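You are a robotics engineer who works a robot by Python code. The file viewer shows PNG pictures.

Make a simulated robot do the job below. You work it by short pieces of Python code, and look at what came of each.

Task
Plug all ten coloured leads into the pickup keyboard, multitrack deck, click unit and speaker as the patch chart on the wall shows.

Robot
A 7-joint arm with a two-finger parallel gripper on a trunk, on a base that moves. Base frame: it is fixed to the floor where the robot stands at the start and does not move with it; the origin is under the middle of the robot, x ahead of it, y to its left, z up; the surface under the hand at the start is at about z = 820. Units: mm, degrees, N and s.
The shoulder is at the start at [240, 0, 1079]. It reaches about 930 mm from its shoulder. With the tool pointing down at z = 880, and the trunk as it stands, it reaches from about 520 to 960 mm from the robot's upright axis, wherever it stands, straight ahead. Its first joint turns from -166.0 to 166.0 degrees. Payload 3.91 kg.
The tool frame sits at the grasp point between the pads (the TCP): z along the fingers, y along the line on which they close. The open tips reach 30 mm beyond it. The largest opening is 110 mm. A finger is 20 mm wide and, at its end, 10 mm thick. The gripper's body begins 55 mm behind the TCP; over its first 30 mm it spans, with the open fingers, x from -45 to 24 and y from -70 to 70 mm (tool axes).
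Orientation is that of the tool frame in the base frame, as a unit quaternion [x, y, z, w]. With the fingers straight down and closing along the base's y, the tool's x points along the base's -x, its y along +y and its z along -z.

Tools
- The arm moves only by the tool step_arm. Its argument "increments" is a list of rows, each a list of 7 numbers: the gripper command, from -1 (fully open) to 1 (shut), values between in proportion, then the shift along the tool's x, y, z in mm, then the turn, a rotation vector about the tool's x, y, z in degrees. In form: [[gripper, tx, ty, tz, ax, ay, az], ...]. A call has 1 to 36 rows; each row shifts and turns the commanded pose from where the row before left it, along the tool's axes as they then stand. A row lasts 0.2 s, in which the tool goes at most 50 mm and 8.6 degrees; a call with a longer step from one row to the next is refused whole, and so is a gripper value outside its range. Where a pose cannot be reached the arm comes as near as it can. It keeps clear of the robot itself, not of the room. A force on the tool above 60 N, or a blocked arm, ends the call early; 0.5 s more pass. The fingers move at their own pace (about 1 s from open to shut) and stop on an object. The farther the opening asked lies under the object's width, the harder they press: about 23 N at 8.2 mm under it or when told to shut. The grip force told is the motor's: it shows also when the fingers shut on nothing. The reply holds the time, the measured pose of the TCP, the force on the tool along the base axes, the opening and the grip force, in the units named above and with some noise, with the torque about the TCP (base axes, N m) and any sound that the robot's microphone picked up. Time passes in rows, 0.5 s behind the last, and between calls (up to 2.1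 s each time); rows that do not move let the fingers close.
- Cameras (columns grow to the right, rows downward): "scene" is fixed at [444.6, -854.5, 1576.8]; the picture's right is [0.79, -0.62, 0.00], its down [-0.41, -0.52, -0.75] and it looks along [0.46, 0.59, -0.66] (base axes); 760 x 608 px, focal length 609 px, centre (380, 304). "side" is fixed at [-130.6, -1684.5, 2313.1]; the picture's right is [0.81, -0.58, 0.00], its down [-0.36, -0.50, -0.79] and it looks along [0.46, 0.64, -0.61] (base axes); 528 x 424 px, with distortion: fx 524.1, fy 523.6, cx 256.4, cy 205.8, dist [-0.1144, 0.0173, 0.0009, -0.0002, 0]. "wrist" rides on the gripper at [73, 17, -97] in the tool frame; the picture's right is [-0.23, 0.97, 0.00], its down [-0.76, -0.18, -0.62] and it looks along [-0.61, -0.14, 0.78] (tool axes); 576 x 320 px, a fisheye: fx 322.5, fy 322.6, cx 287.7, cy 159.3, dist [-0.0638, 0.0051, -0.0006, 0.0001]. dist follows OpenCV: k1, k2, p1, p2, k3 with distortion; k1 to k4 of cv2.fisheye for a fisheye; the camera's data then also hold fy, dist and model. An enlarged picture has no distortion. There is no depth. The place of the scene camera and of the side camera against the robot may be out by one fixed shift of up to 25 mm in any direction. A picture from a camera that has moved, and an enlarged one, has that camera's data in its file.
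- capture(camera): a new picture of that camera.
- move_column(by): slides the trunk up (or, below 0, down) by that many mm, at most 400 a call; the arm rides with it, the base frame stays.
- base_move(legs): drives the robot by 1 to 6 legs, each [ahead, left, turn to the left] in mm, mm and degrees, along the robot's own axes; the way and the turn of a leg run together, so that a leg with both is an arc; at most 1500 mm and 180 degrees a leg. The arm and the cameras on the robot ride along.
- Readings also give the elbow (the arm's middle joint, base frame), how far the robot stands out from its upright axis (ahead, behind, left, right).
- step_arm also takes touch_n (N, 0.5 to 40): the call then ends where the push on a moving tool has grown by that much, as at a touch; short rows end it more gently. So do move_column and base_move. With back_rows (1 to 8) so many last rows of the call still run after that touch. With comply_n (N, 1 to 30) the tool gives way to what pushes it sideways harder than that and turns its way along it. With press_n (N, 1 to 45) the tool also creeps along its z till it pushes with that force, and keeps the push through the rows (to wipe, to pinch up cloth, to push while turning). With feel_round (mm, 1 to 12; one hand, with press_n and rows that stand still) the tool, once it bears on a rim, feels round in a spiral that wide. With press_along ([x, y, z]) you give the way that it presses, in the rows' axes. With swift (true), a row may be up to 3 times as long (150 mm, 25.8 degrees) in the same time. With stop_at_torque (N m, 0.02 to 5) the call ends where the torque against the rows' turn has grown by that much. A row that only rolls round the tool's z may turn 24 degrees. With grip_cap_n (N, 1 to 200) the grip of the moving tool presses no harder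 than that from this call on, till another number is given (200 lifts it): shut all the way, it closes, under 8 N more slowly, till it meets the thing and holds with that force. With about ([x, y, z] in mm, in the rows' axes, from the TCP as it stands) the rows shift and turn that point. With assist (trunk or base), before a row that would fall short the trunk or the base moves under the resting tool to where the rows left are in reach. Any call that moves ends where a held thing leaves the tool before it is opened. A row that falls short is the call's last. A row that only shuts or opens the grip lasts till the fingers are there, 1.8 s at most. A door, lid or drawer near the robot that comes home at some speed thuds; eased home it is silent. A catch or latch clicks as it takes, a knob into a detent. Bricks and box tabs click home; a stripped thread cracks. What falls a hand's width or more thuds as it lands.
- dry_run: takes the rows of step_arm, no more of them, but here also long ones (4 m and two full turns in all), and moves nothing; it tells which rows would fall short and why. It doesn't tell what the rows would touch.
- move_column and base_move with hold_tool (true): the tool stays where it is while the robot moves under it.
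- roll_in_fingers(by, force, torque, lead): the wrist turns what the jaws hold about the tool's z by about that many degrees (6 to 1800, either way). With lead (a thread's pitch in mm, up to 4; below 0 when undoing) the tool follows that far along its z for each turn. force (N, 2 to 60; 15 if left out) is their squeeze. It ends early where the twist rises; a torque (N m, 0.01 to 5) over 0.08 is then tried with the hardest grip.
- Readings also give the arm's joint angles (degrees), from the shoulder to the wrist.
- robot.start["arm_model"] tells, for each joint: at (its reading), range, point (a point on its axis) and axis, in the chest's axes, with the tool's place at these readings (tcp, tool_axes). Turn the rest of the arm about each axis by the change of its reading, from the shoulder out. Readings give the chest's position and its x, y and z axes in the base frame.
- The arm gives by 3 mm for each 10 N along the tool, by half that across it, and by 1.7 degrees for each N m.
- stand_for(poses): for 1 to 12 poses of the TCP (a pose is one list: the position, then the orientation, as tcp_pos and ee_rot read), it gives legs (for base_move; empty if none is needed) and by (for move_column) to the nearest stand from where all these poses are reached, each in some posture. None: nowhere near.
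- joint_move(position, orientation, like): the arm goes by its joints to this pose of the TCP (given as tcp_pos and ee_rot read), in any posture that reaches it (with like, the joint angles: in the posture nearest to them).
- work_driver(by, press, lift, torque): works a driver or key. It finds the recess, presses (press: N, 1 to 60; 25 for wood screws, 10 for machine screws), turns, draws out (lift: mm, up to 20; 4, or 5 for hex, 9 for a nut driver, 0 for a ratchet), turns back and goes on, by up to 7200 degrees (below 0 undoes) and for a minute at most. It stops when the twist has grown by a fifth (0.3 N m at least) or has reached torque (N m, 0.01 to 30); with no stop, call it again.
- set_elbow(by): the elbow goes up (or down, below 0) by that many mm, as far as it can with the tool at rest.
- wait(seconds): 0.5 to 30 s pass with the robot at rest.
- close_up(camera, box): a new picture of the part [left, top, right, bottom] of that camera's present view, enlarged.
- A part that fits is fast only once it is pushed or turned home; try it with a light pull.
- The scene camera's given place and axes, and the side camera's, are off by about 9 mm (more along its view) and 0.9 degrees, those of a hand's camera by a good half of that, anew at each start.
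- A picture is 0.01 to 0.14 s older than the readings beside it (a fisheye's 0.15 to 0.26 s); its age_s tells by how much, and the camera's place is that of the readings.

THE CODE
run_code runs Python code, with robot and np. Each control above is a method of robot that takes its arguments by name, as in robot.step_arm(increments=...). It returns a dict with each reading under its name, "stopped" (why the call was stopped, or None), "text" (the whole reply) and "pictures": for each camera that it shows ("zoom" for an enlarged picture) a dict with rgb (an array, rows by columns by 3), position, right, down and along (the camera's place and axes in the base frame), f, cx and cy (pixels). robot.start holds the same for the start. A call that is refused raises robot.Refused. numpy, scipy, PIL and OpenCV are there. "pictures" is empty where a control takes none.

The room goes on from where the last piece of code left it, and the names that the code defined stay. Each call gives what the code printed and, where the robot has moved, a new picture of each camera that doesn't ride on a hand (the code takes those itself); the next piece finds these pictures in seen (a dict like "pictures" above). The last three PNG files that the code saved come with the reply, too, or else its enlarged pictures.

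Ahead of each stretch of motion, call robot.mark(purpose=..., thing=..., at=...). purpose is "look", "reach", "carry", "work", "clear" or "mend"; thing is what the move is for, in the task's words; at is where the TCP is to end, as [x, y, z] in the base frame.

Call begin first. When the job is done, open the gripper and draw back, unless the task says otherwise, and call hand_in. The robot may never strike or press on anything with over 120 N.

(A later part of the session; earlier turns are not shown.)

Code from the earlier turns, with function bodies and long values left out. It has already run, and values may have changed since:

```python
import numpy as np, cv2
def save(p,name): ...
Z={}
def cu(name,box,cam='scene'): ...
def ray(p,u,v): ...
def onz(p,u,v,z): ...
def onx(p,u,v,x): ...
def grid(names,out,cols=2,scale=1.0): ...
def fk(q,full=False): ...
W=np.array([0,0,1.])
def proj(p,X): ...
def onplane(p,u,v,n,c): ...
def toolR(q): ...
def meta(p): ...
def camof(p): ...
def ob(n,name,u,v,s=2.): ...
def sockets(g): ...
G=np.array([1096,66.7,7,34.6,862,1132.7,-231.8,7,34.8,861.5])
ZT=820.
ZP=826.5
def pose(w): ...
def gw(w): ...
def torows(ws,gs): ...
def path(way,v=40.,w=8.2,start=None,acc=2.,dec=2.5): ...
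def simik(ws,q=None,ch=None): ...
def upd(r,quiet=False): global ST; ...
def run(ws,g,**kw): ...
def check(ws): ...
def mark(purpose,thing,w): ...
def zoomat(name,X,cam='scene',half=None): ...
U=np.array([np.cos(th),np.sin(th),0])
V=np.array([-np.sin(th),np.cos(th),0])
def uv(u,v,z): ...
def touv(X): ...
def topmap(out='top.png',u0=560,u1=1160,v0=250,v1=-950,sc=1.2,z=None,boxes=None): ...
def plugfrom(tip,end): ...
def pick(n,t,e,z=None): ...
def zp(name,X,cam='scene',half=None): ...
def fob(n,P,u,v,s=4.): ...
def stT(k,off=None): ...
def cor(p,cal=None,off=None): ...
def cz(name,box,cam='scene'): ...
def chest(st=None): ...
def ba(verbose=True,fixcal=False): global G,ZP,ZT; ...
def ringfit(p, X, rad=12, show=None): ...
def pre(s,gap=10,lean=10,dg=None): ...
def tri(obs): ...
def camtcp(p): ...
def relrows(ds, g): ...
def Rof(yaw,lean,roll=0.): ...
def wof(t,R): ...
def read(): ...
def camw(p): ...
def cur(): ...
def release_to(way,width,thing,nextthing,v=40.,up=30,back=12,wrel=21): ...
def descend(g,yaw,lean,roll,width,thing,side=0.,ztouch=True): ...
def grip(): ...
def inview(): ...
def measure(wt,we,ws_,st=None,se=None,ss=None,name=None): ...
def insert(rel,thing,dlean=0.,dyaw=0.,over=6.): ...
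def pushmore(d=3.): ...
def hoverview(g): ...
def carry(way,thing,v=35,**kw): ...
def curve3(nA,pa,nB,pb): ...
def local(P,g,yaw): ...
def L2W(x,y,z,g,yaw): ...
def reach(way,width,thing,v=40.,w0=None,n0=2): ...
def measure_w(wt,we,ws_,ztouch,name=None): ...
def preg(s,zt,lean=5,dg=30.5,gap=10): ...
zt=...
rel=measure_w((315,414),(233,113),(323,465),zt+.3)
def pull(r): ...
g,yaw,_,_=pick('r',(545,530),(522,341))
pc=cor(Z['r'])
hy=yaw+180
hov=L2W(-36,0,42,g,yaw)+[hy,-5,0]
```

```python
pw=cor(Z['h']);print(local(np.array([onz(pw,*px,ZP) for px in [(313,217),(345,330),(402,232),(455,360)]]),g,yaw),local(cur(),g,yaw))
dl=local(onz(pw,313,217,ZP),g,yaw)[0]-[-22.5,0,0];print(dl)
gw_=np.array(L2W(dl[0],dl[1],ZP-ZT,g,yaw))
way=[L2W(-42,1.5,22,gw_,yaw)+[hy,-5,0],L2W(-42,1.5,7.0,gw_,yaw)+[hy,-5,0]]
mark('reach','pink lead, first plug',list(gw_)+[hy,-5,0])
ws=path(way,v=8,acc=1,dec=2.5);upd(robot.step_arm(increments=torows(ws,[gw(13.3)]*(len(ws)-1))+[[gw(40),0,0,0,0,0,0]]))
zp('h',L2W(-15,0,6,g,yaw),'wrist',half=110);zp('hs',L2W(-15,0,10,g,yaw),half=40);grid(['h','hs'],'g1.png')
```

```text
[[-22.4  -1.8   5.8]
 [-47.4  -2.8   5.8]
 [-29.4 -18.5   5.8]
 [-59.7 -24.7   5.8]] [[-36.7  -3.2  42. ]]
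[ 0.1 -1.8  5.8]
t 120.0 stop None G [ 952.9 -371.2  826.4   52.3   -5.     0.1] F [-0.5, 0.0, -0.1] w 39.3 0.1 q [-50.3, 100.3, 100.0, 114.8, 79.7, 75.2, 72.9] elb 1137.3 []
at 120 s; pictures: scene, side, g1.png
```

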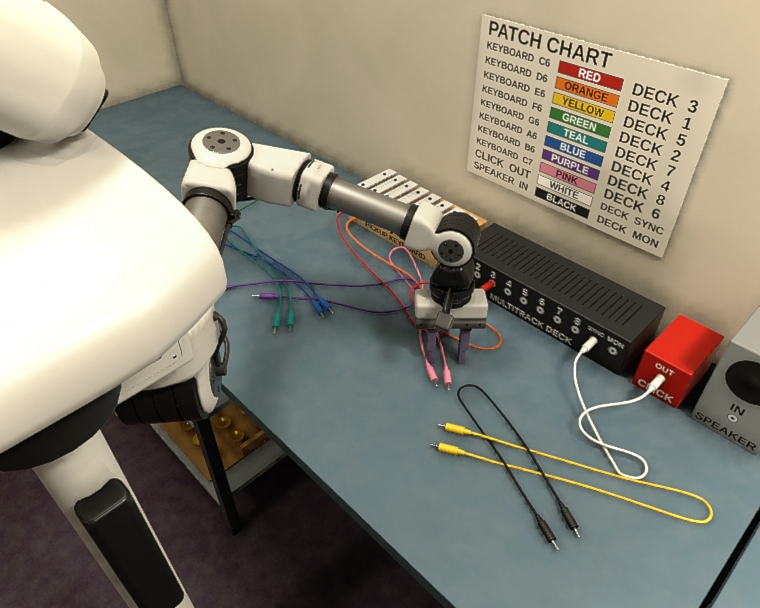

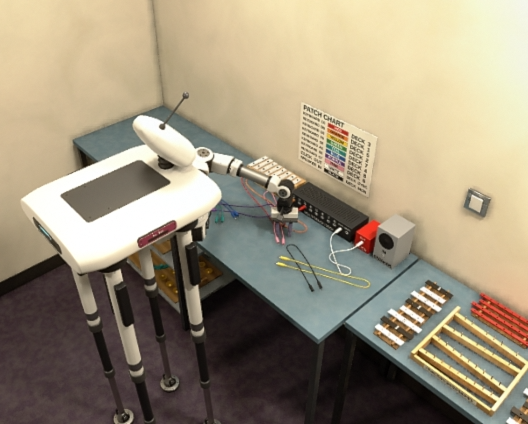

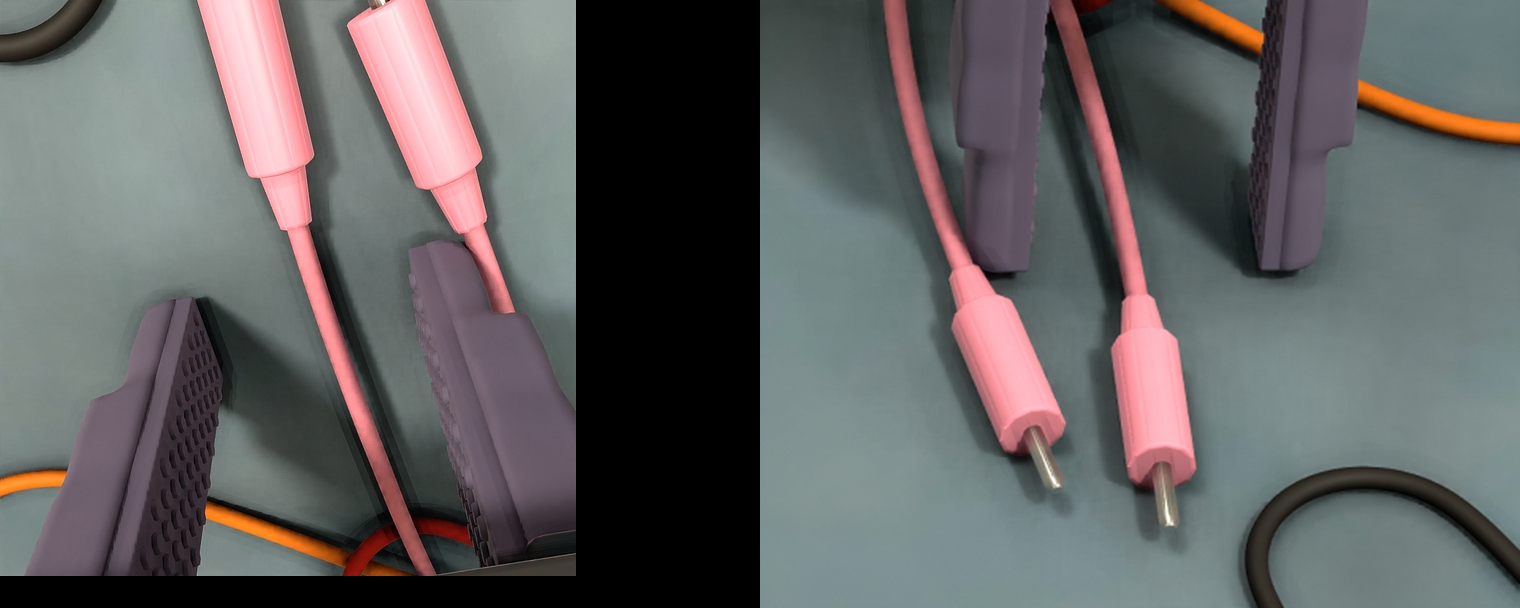

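```python
g2,yaw,_,_=pick('hs',(412,527),(379,296))
pw=cor(Z['h']);dl=local(onz(pw,296,226,ZP),g2,yaw)[0]-[-22.5,0,0];print(dl,local(cur(),g2,yaw))
gw_=np.array(L2W(dl[0],dl[1],ZP-ZT,g2,yaw));hy=yaw+180
way=[L2W(-28,0.3,7.2,gw_,yaw)+[hy,-5,0],L2W(-3,0.3,7.0,gw_,yaw)+[hy,-5,0],L2W(0,0.3,2.8,gw_,yaw)+[hy,-5,0]]
ws=path(way,v=4.5,acc=1,dec=2)
r=run(ws,gw(18.5),touch_n=2.5)
print(local(cur(),gw_,yaw))
if abs(local(cur(),gw_,yaw)[0][0])<4 and cur()[2]<827: print(grip())
zt=cur()[2]
zp('h',cur()[:3],'wrist',half=90);zp('hs',cur()[:3],half=40);grid(['h','hs'],'g1.png')
```

```text
hs (array([ 926.3, -402.8,  825.1]), np.float64(-126.5784467129018), np.float64(0.0), np.float64(53.0409444129342)) uv [ 873.4 -507.3  825.1]
[0.6 0.6 5.8] [[-41.2   2.6   7.1]]
t 123.0 stop stopped in row 12: the force on the tool changed by as much as was asked; the commanded pose now lies on the row's line, as far along as the tool got G [ 926.5 -403.2  825.3   53.5   -4.9    0.1] F [0.2, 0.9, 0.4] w 18.3 0.2 q [-48.4, 100.8, 100.1, 119.8, 80.8, 73.9, 64.8] elb 1139.3 []
[[-0.5 -0.2  6. ]]
t 123.8 stop None G [ 927.5 -402.   824.7   53.5   -4.9    0. ] F [-0.5, 0.2, 0.4] w 10.8 23.7 q [-48.5, 100.8, 100.1, 119.7, 80.8, 73.9, 64.9] elb 1141.8 ['mean force: [0.0, -0.09, 0.1]']
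True
at 124 s; pictures: scene, side, g1.png
```

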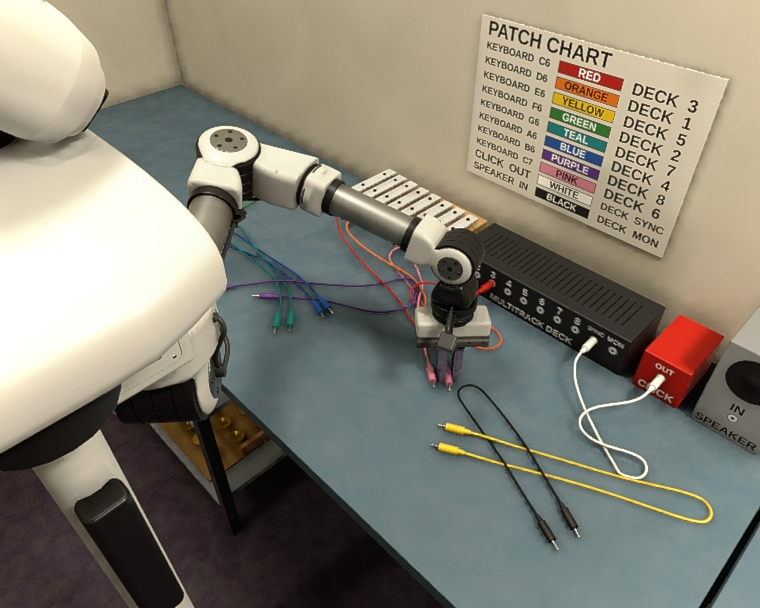

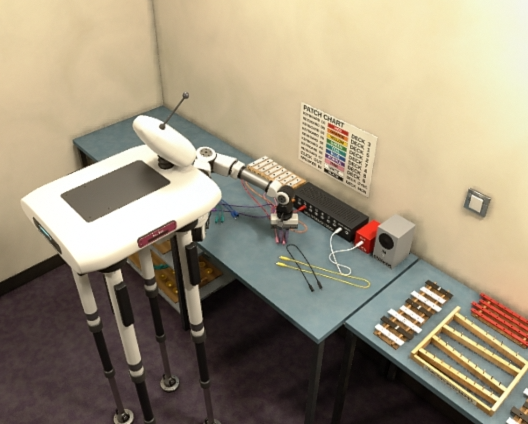

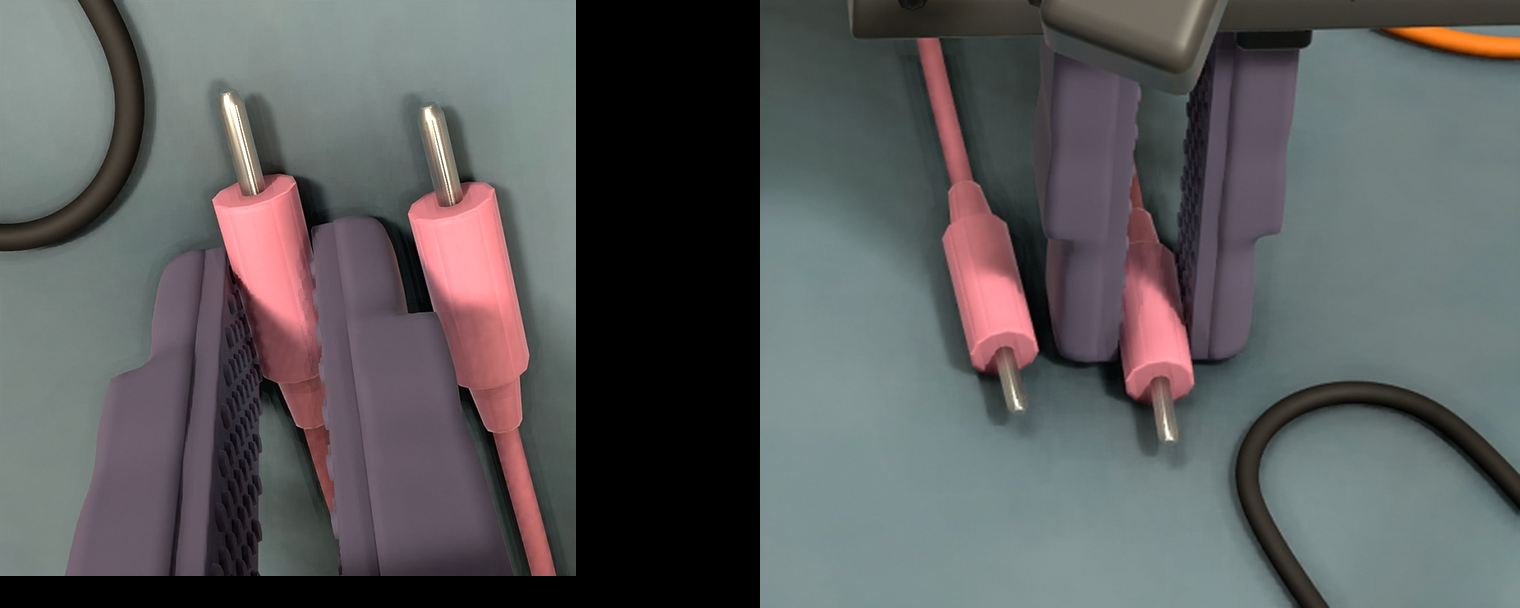

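```python
def prer(s,zt,dg=30.5,gap=13):
    p=pre(s,gap=gap,lean=-5,dg=dg);p[2]=zt+38.7;p[3]+=180;return p
zt=825.0;c=cur();p=prer('C7',zt)
print(local(onz(cor(Z['h']),227,91,ZP),camw(Z['h']),c[3]-180))
carry([list(c[:3]+W*35)+[c[3]+10,-5,0],list(uv(940,-430,905))+[120,-5,0],list(uv(1015,-330,905))+[172,-5,0],list(uv(1031,-307,882))+[185,-5,0],p],'pink lead to keyboard C7',v=30)
def inviewr(): zp('i2',cur()[:3]+U*8,'wrist',half=95);zp('is2',cur()[:3]+U*10,half=35);grid(['i2','is2'],'g1.png')
inviewr()
```

```text
[[32.   0.1  5.8]]
19 rows; q end [ -54.2  110.2  108.6   90.9   71.8   67.9  -30.6 1191.6    0. ] qmin [ -57.8  100.8   93.8   90.9   69.5   67.9  -30.6 1139.3] qmax [ -48.5  112.9  108.6  120.4   80.8   75.    65.  1210.5] | every row is in reach
t 128.0 stop None G [1062.8 -184.1  863.1  186.6   -4.9   -0.2] F [0.7, -0.8, -0.1] w 10.8 22.8 q [-55.3, 107.2, 105.0, 91.2, 75.4, 71.2, -31.8] elb 1175.7 []
at 128 s; pictures: scene, side, g1.png
```

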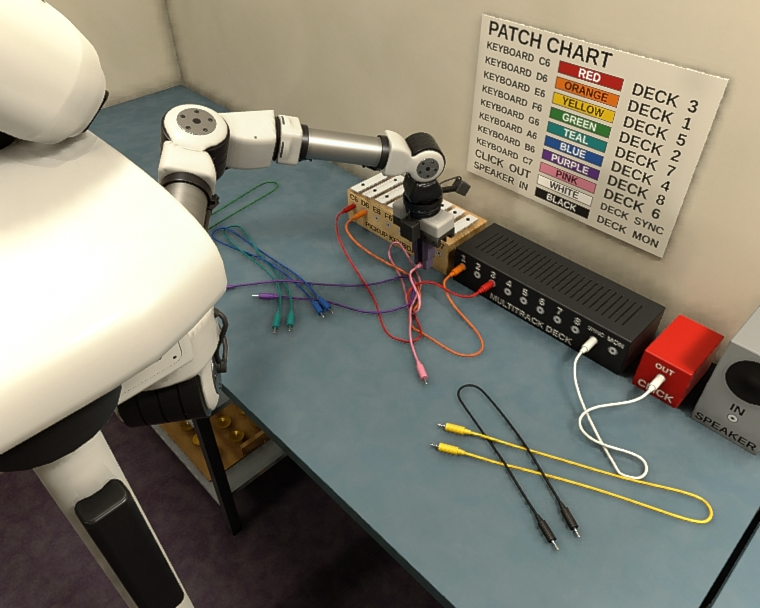

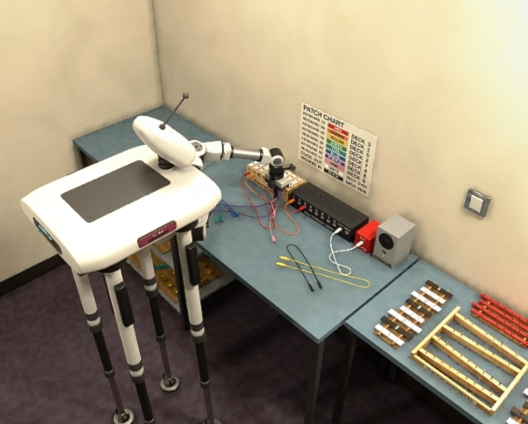

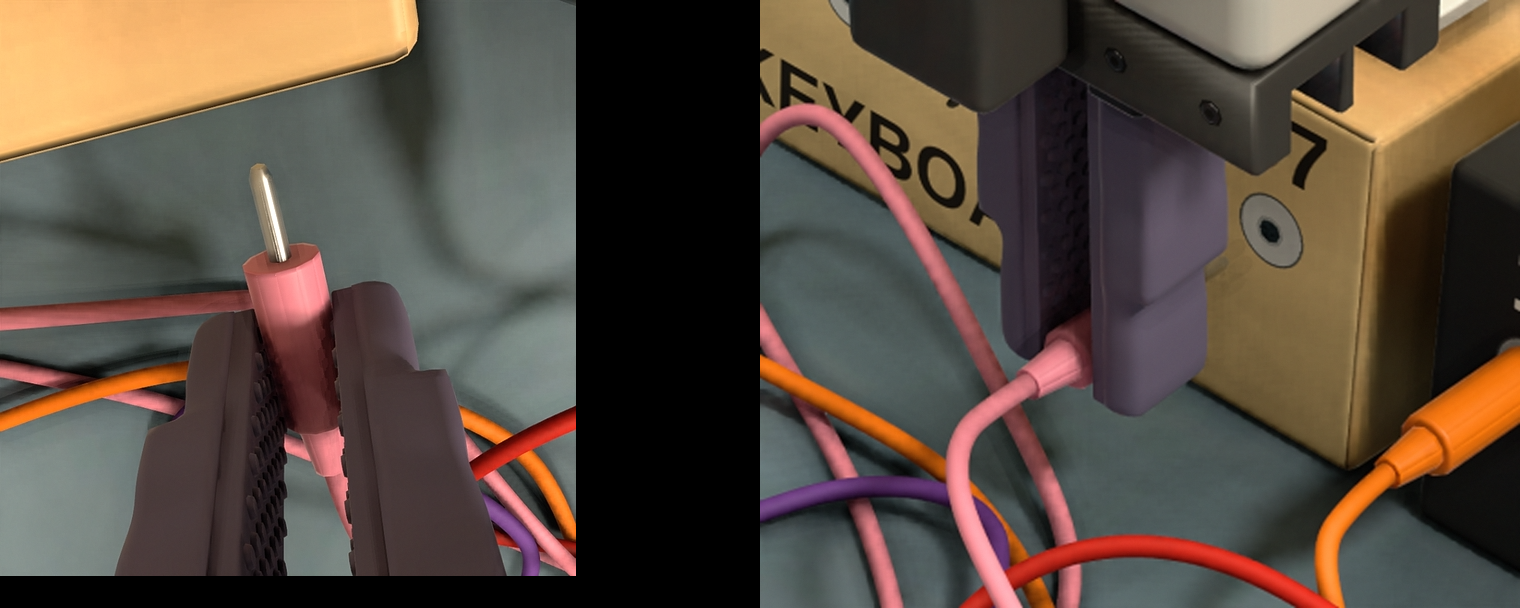

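```python
def measure_r(wt,we,se,name,zt,st=None,ss=None):
    end,e3=tri([('i2',*we),('is2',*se)]);c=cur();cw=camw(Z['i2'])
    tipw=onz(cor(Z['i2']),*wt,cw[2]-.5)
    tip,e1=tri([('i2',*wt),('is2',*st)]) if st else (tipw,None)
    so=sockets(G)['S'+name]
    if ss: print('socket by scene',touv(onplane(cor(Z['is2']),*ss,U,so@U)))
    print('tip',touv(tip),e1,'tipw',touv(tipw),'end',touv(end),e3,'model',touv(so),'yaw,pitch,len',np.array(plugfrom(tip,end)[1:]),'G',touv(c),'cw',touv(cw),'dz by touch',round(zt+38.7-c[2],1))
    rel=so-tip;print('rel',touv(rel));return rel
rel=measure_r((259,165),(333,471),(270,385),'C7',zt,(466,262),(510,231))
print(tri([('i2',408,58),('is2',615,141)]),touv(tri([('i2',408,58),('is2',615,141)])[0]))
```

```text
socket by scene [1078.7 -306.1  863.2]
tip [1065.4 -307.1  863.8] [0.1, 0.2] tipw [1065.2 -306.9  863.4] end [1013.6 -306.8  864.5] [0.1, 0.4] model [1078.7 -306.1  863.4] yaw,pitch,len [ 6.4 -0.7 51.7] G [1034.3 -306.   863.1] cw [1033.6 -306.7  863.9] dz by touch 0.6
rel [13.3  1.  -0.5]
(array([1109.2, -200.3,  894.2]), [0.2, 0.6]) [1078.5 -327.4  894.2]
at 128 s; pictures: none, as the robot has not moved
```

```python
rel=U*13.3+V*1.0+W*0.5
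print(insert(rel,'pink plug into keyboard C7',over=5.3))
inviewr();zp('r',uv(850,-450,826),half=48);grid(['r'],'g2.png',cols=1)
```

```text
t 131.4 stop stopped in row 12: the force on the tool changed by as much as was asked; the commanded pose now lies on the row's line, as far along as the tool got G [1089.3 -181.1  864.1  186.4   -3.8    0. ] F [-4.6, -1.4, 3.3] w 10.8 23.3 q [-50.9, 105.5, 105.4, 83.3, 74.2, 73.7, -28.1] elb 1165.1 ['mean force: [-18.16, -4.93, 1.82]', 'heard: snap']
went [26.6 -0.1  1. ] needed 28.3
t 132.2 stop None G [1082.2 -181.1  862.6  186.3   -4.3    0. ] F [3.4, -1.6, 1.1] w 10.8 22.9 q [-52.2, 105.9, 105.3, 85.5, 74.6, 72.9, -29.0] elb 1168.0 ['mean force: [4.81, -0.68, 1.17]']
after pull [19.6  0.8 -0.5]
True
at 132 s; pictures: scene, side, g1.png, g2.png
```

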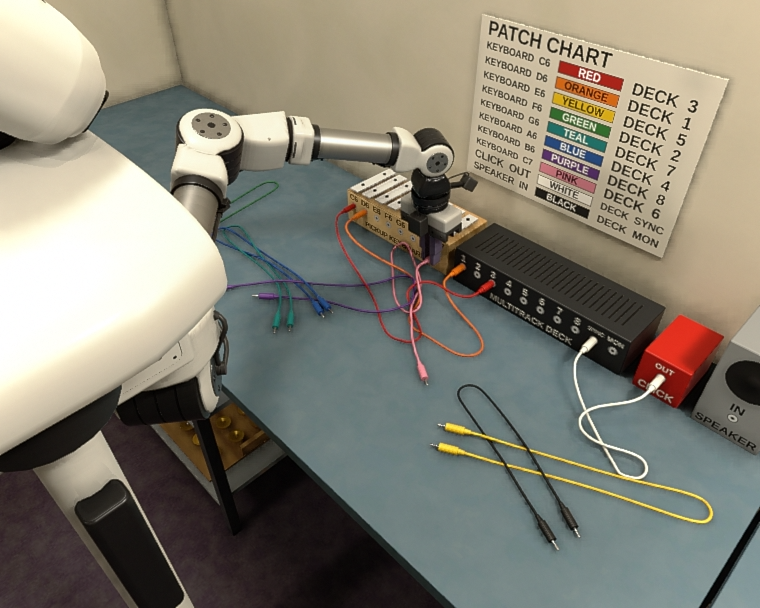

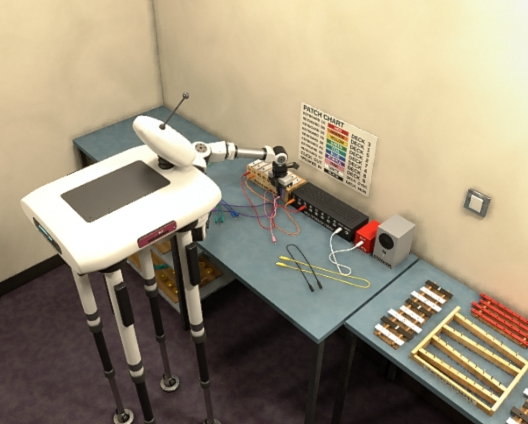

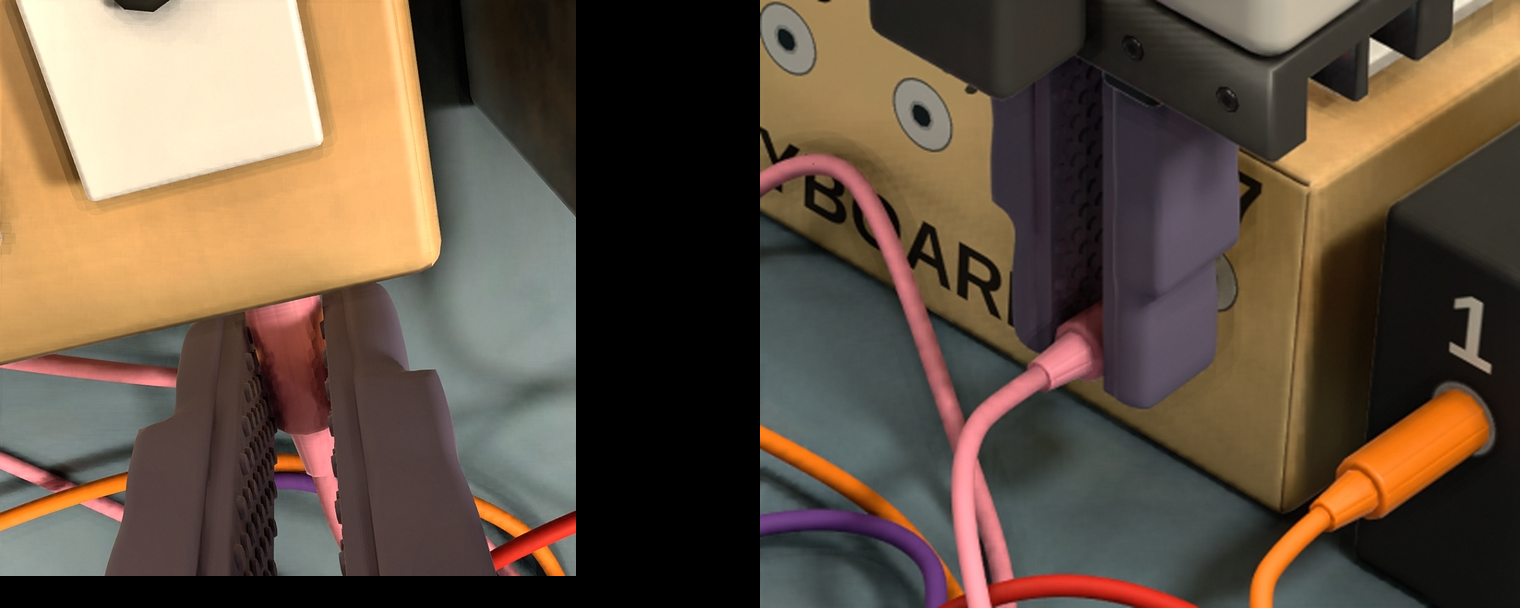

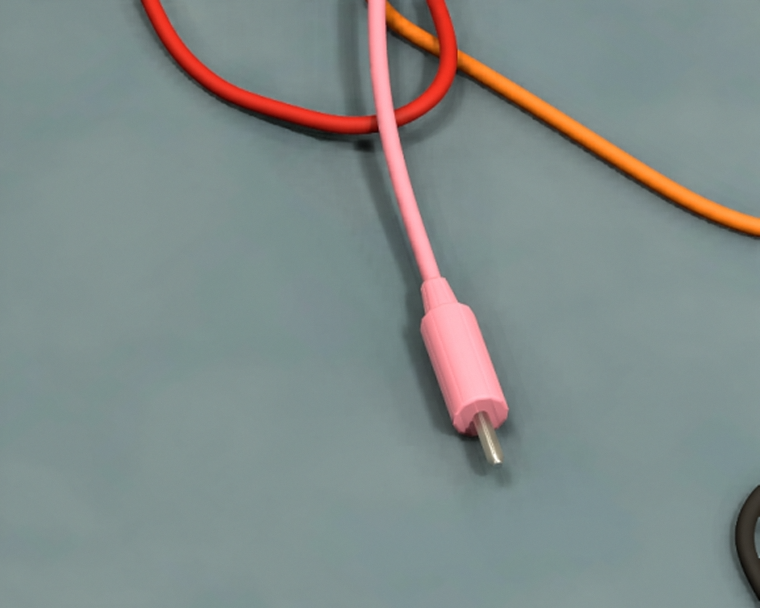

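```python
def pull(r):
    f=-np.array(r['wrist_force'] if r['stopped'] else r.get('mean force',r['wrist_force']))@U;b=max(f,0)*.34+1.6
    return upd(robot.step_arm(increments=relrows([-U*b/2,-U*b/2,U*0,U*0],1)))
c0=cur();mark('mend','pink plug into keyboard C7',list(c0[:3]+U*7)+list(c0[3:]))
r=upd(robot.step_arm(increments=relrows([U*3.1]*4+[U*0]*2,1),touch_n=24));print('went',touv(cur()[:3]-c0[:3]))
if 'snap' in r['text']: pull(r);print('after pull',touv(cur()[:3]-c0[:3]),touv(cur()))
inviewr()
```

```text
t 133.6 stop None G [1088.7 -181.4  864.7  186.3   -3.2    0.1] F [-12.9, -2.6, 3.5] w 10.8 22.7 q [-50.5, 105.3, 105.5, 82.5, 73.8, 74.4, -27.6] elb 1160.3 ['mean force: [-11.48, -3.53, 3.81]']
went [ 6.4 -1.1  2. ]
at 134 s; pictures: scene, side, g1.png
```

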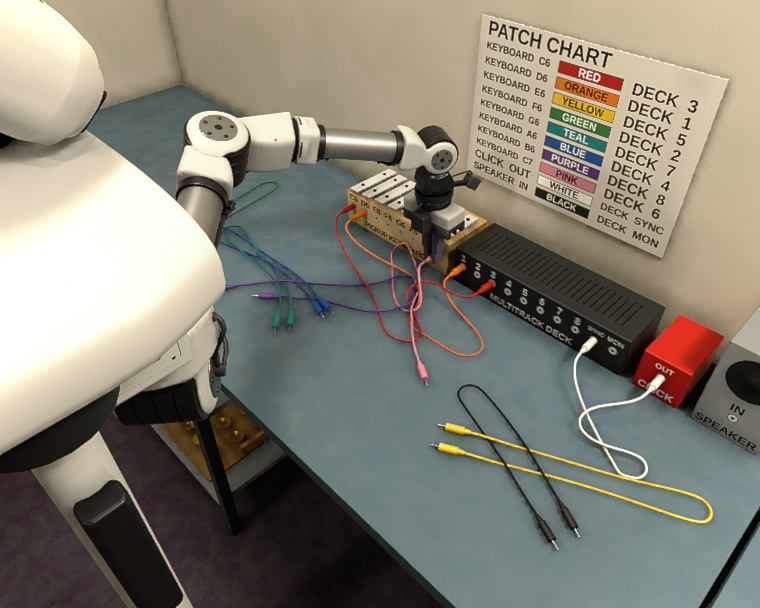

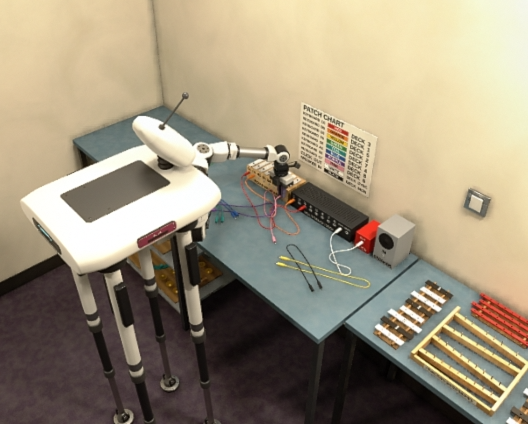

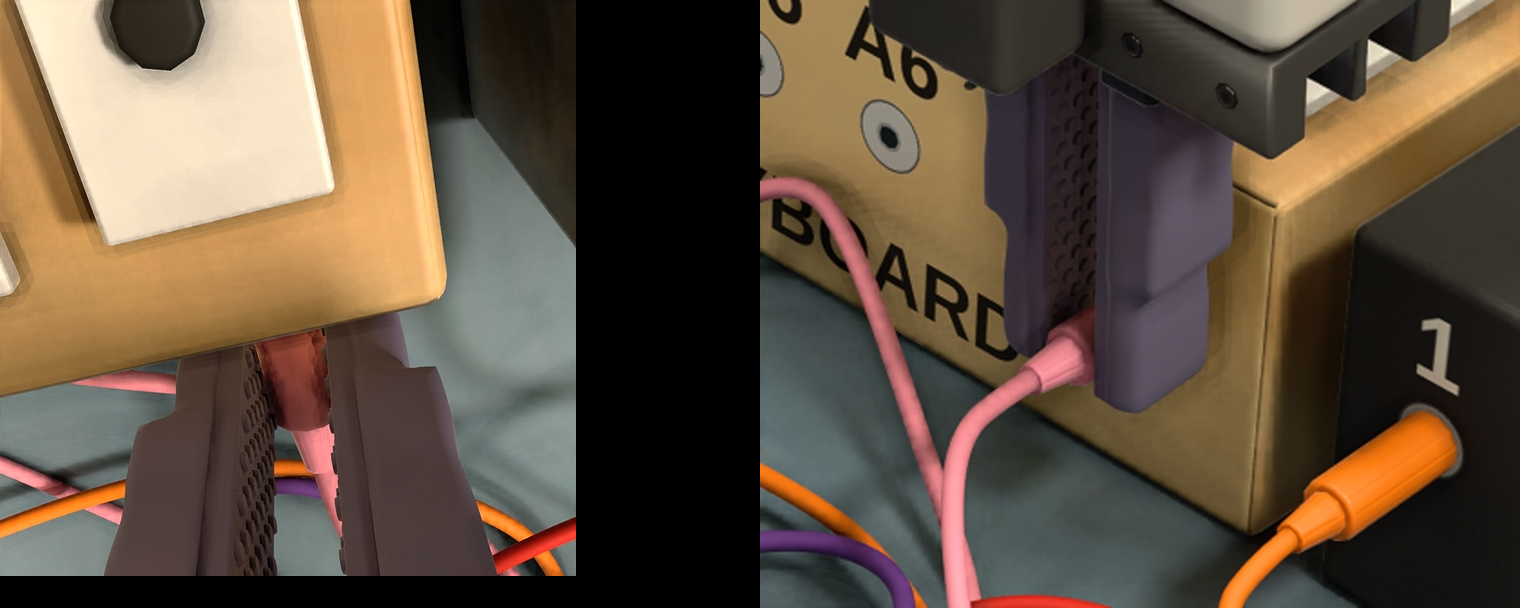

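```python
def plugend(se,n='is2'):
    X=onz(cor(Z[n]),*se,863.8);return touv(X)
print(plugend((273,381)))
def pushmore(d=3.):
    c0=cur()
    r=upd(robot.step_arm(increments=relrows([U*d/2]*2+[U*0]*2,1),touch_n=14));print('went',touv(cur()[:3]-c0[:3]))
    if 'snap' in r['text']: pull(r);print('after pull',touv(cur()[:3]-c0[:3]));return True
print(pushmore(2.6));inviewr()
```

```text
[1041.6 -305.8  863.8]
t 134.6 stop None G [1089.  -181.3  864.5  186.4   -2.8    0. ] F [-18.5, -2.3, 4.3] w 10.8 22.8 q [-50.1, 105.2, 105.6, 81.9, 73.6, 74.9, -27.5] elb 1163.7 ['mean force: [-18.96, -2.41, 3.54]']
went [ 0.3  0.1 -0.2]
None
at 135 s; pictures: scene, side, g1.png
```

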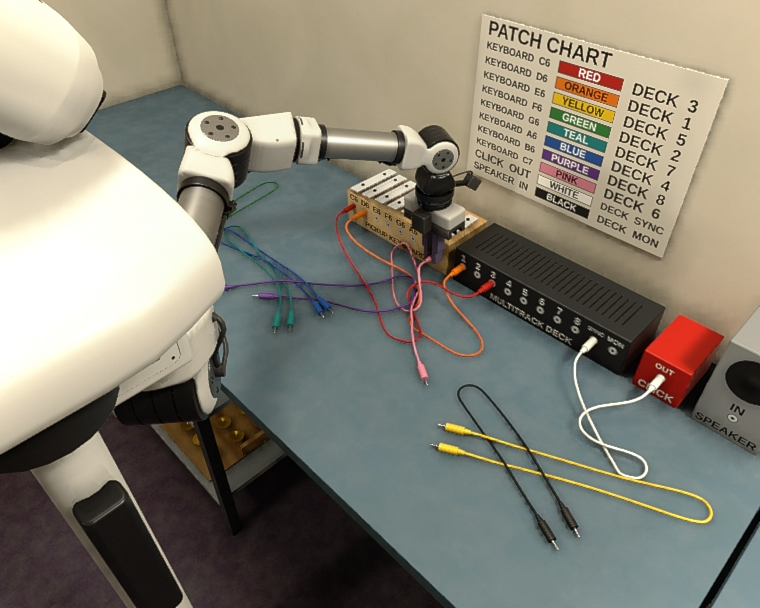

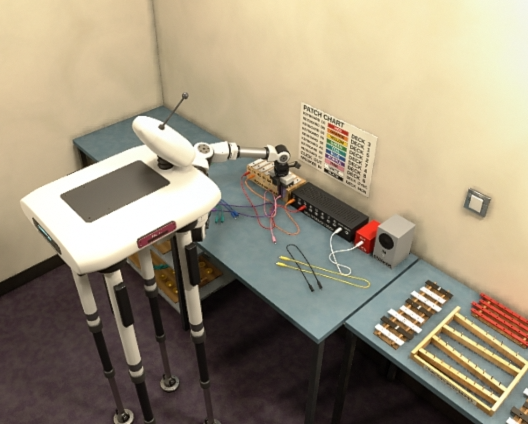

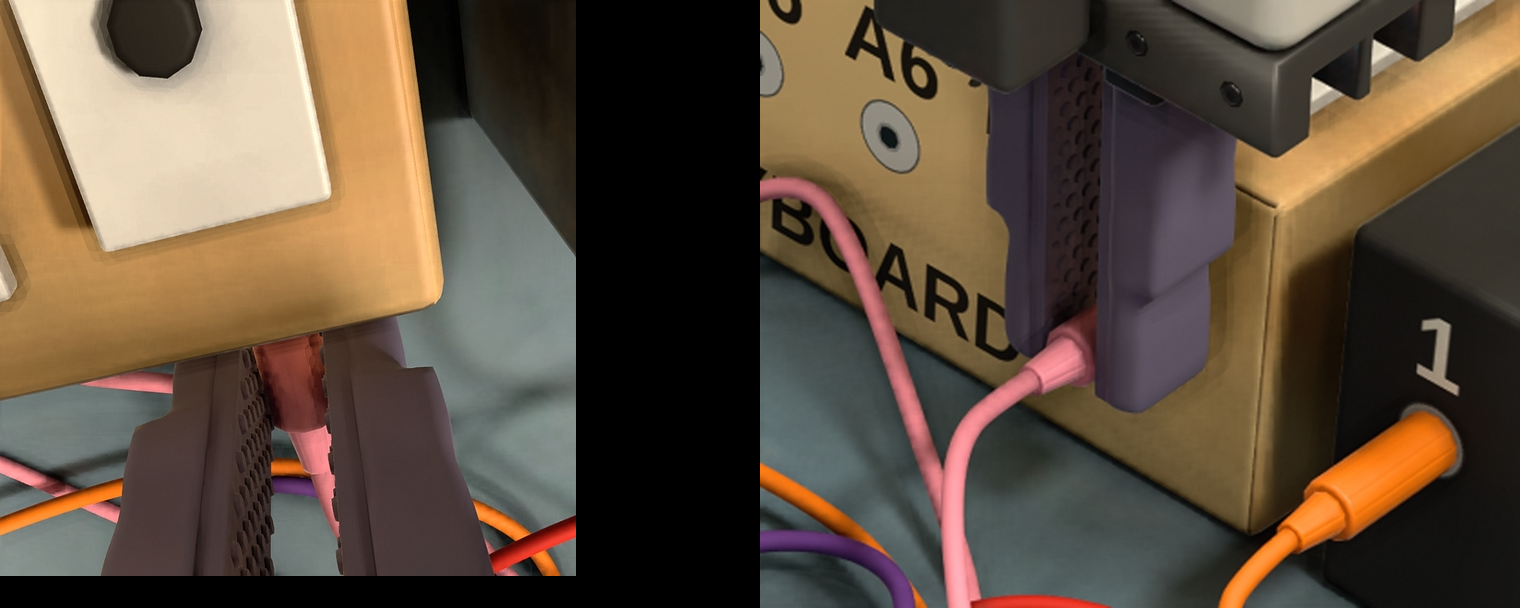

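```python
c0=cur();mark('mend','pink plug into keyboard C7',c0)
r=upd(robot.step_arm(increments=relrows([-U*4.4]*6,1)));print(touv(cur()))
c1=cur()
r=upd(robot.step_arm(increments=relrows([U*3.0]*8+[U*0]*2,1),touch_n=26));print('went',touv(cur()[:3]-c1[:3]),touv(cur()))
if 'snap' in r['text']: pull(r);print('after pull',touv(cur()))
inviewr()
```

```text
t 136.3 stop None G [1069.6 -182.7  862.6  186.4   -3.9   -0.1] F [1.5, 0.6, -0.5] w 10.8 23.1 q [-53.8, 106.5, 105.2, 88.4, 74.6, 72.6, -30.2] elb 1172.3 ['heard: pop']
[1041.2 -305.3  862.6]
t 138.4 stop None G [1088.8 -180.4  864.5  186.5   -3.2   -0. ] F [-11.4, -0.5, 4.0] w 10.8 23.5 q [-50.5, 105.3, 105.5, 82.5, 73.9, 74.4, -27.8] elb 1163.5 ['mean force: [-11.72, -2.19, 3.14]', 'heard: snap']
went [19.4  0.1  2. ] [1060.6 -305.3  864.5]
t 139.3 stop None G [1088.5 -180.7  863.4  186.5   -4.1   -0.1] F [3.3, 0.4, 1.0] w 10.8 22.7 q [-51.2, 105.6, 105.4, 83.8, 74.5, 73.3, -28.5] elb 1166.2 ['mean force: [3.23, 1.13, 1.43]']
after pull [1060.2 -305.5  863.4]
at 139 s; pictures: scene, side, g1.png
```

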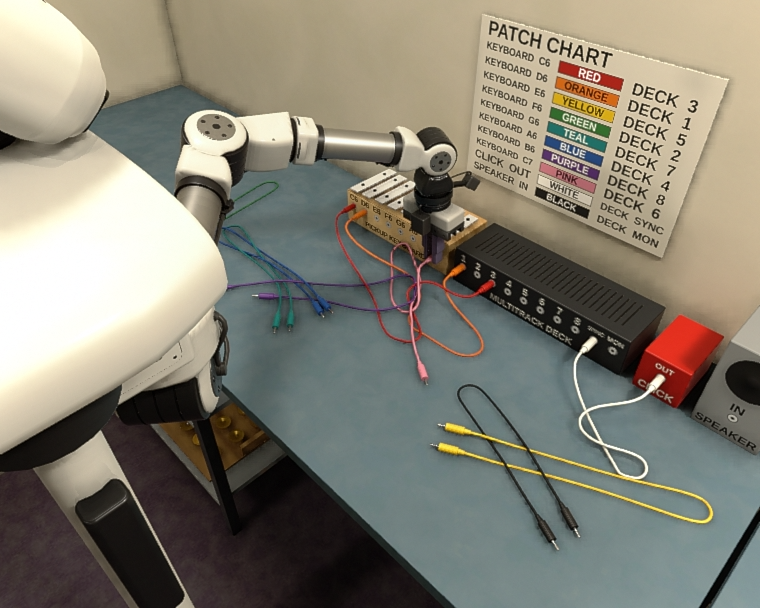

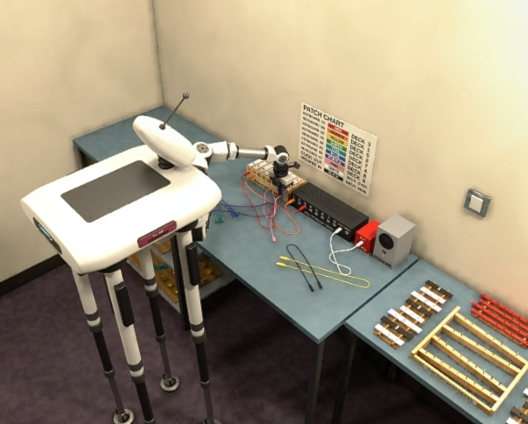

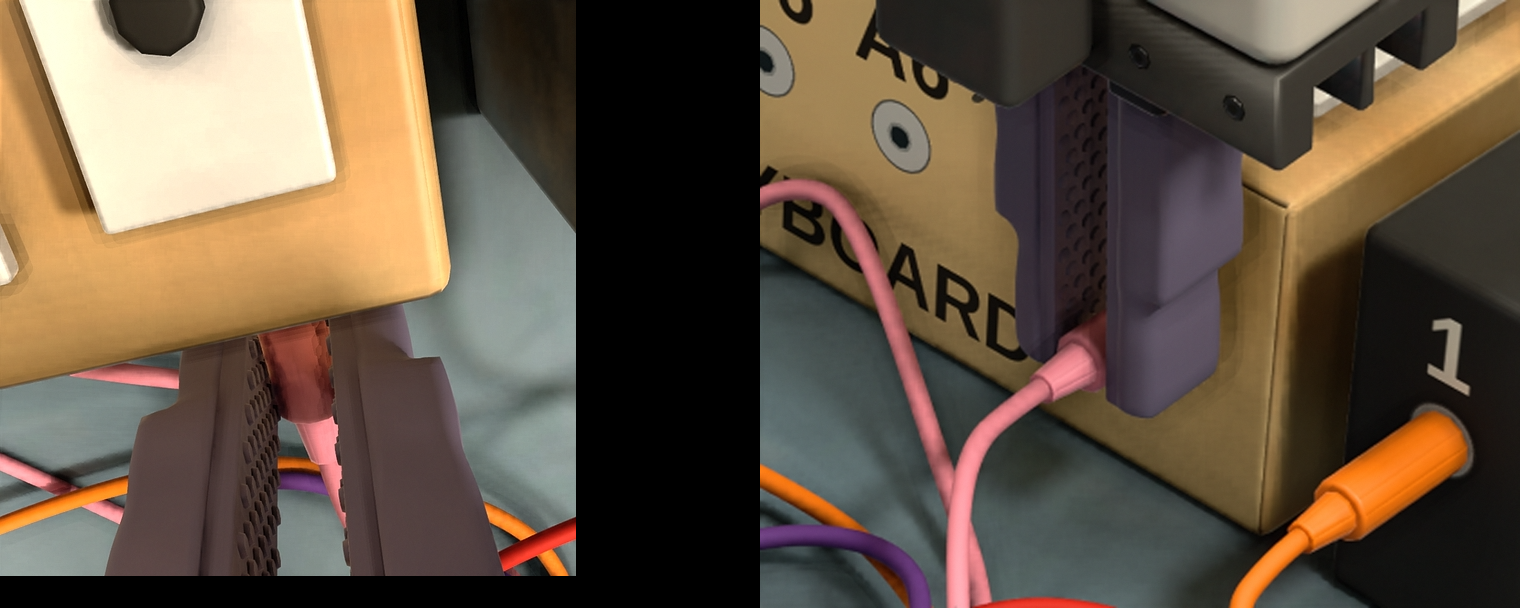

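```python
zp('r',uv(850,-450,826),half=48)
g,yaw,_,_=pick('r',(496,463),(432,281));hy=yaw+180
hov=list(g+[0,0,32])+[hy,-5,0]
release_to([list(uv(960,-380,915))+[130,-5,0],list(g+[4,4,58])+[hy+8,-5,0],hov],26,'pink plug in keyboard C7','pink lead, second plug',up=36)
hoverview(g)
```

```text
r (array([ 901. , -368.5,  825.1]), np.float64(-116.12523970495451), np.float64(0.0), np.float64(52.29200561446475)) uv [ 852.2 -470.3  825.1]
19 rows; q end [ -57.4  100.7   93.8  125.2   79.2   78.    57.  1140.8    0. ] qmin [ -61.2  100.7   89.9   83.3   71.8   73.5  -28.6 1140.8] qmax [ -51.   110.   105.4  125.2   79.2   78.9   57.  1194.6] | every row is in reach
t 144.4 stop None G [ 899.9 -368.9  858.    63.7   -5.1    0.1] F [1.4, -0.4, 0.0] w 25.9 0.1 q [-57.4, 100.5, 93.6, 125.4, 79.0, 78.3, 56.9] elb 1141.8 []
at 144 s; pictures: scene, side, g1.png
```

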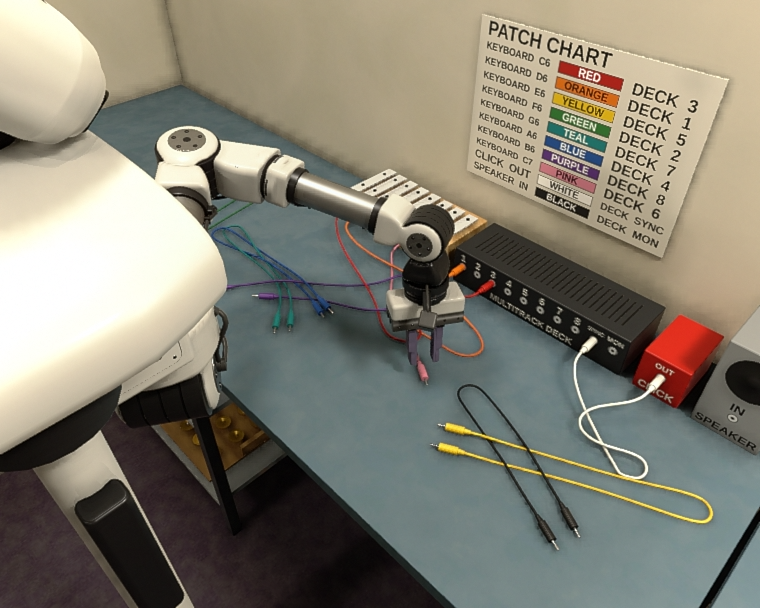

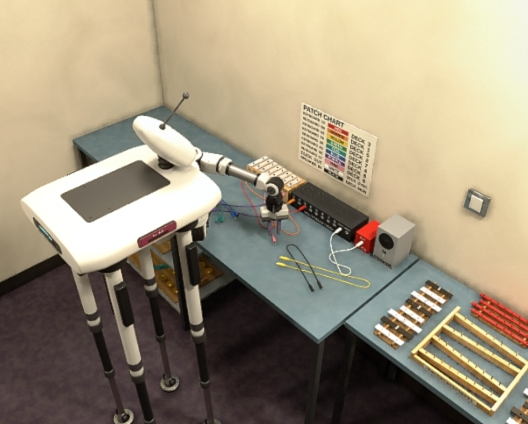

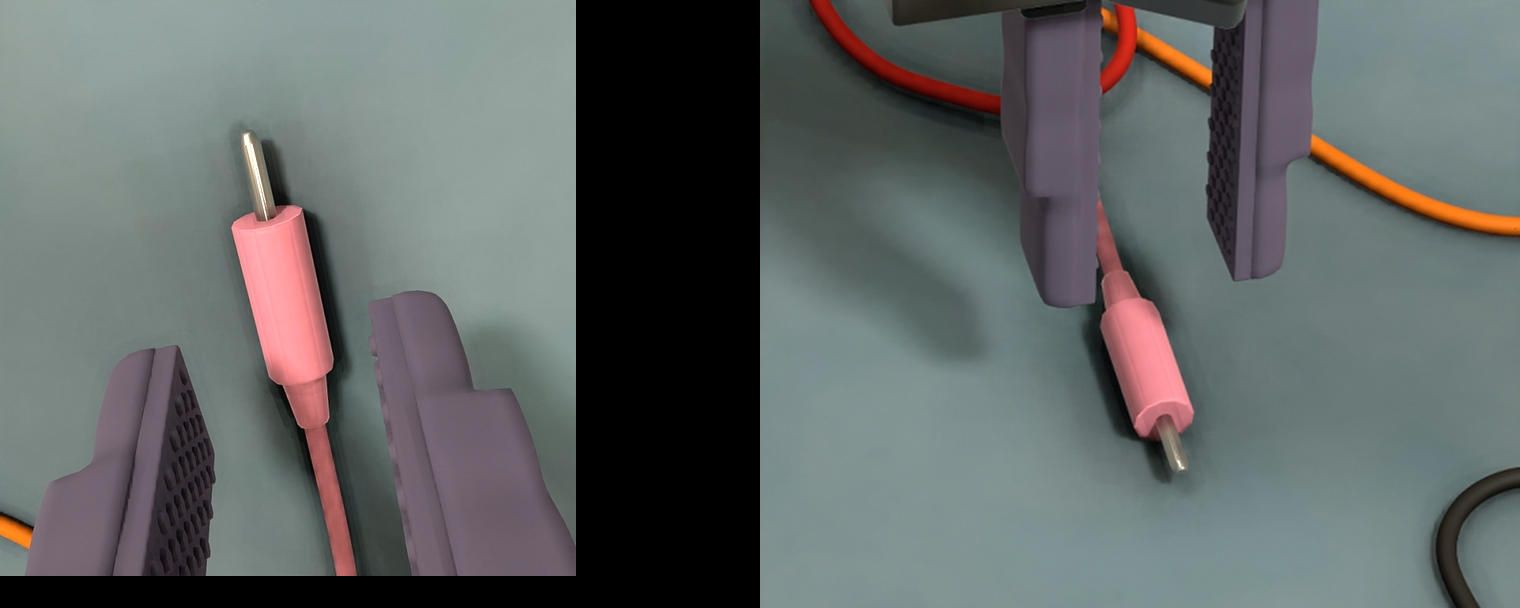

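```python
g,yaw,_,_=pick('h',(248,132),(314,423))
r=descend(g,yaw+180,-5,0,26,'pink lead, second plug')
if cur()[2]<827 and grip():
    c=cur();zt=c[2];p=prer('6',zt)
    carry([list(c[:3]+W*30)+[c[3]+10,-5,0],list(uv(940,-520,890))+[135,-5,0],list(uv(1010,-540,874))+[180,-5,0],p],'pink lead to deck 6',v=30)
inviewr()
```

```text
h (array([ 899.9, -369.2,  825.1]), np.float64(-116.80486875656686), np.float64(0.0), np.float64(51.131820044594775)) uv [ 851.1 -471.   825.1]
t 146.7 stop stopped in row 9: the force on the tool changed by as much as was asked; the commanded pose now lies on the row's line, as far along as the tool got G [ 899.8 -368.9  824.9   63.3   -5.     0.1] F [-0.9, 0.3, 0.9] w 25.9 0.0 q [-56.8, 98.3, 98.0, 125.5, 83.5, 76.0, 56.8] elb 1124.9 []
t 147.4 stop None G [ 899.9 -369.1  824.9   63.3   -5.     0.1] F [-0.5, 0.2, 0.1] w 10.5 23.4 q [-56.8, 98.3, 98.0, 125.5, 83.5, 75.9, 56.8] elb 1124.9 ['mean force: [0.27, 0.12, 0.04]']
18 rows; q end [ -30.7  106.8  104.7   90.5   77.1   73.   -56.3 1172.1    0. ] qmin [ -58.    98.3   92.6   90.5   76.6   72.7  -56.3 1124.1] qmax [ -30.7  108.7  104.7  126.    83.4   76.9   56.8 1186.1] | every row is in reach
t 151.3 stop None G [1088.9 -417.3  863.7  186.7   -5.     0. ] F [-1.1, -0.1, -0.8] w 10.4 23.1 q [-30.9, 107.0, 104.8, 91.2, 77.1, 72.7, -56.8] elb 1172.6 []
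at 151 s; pictures: scene, side, g1.png
```

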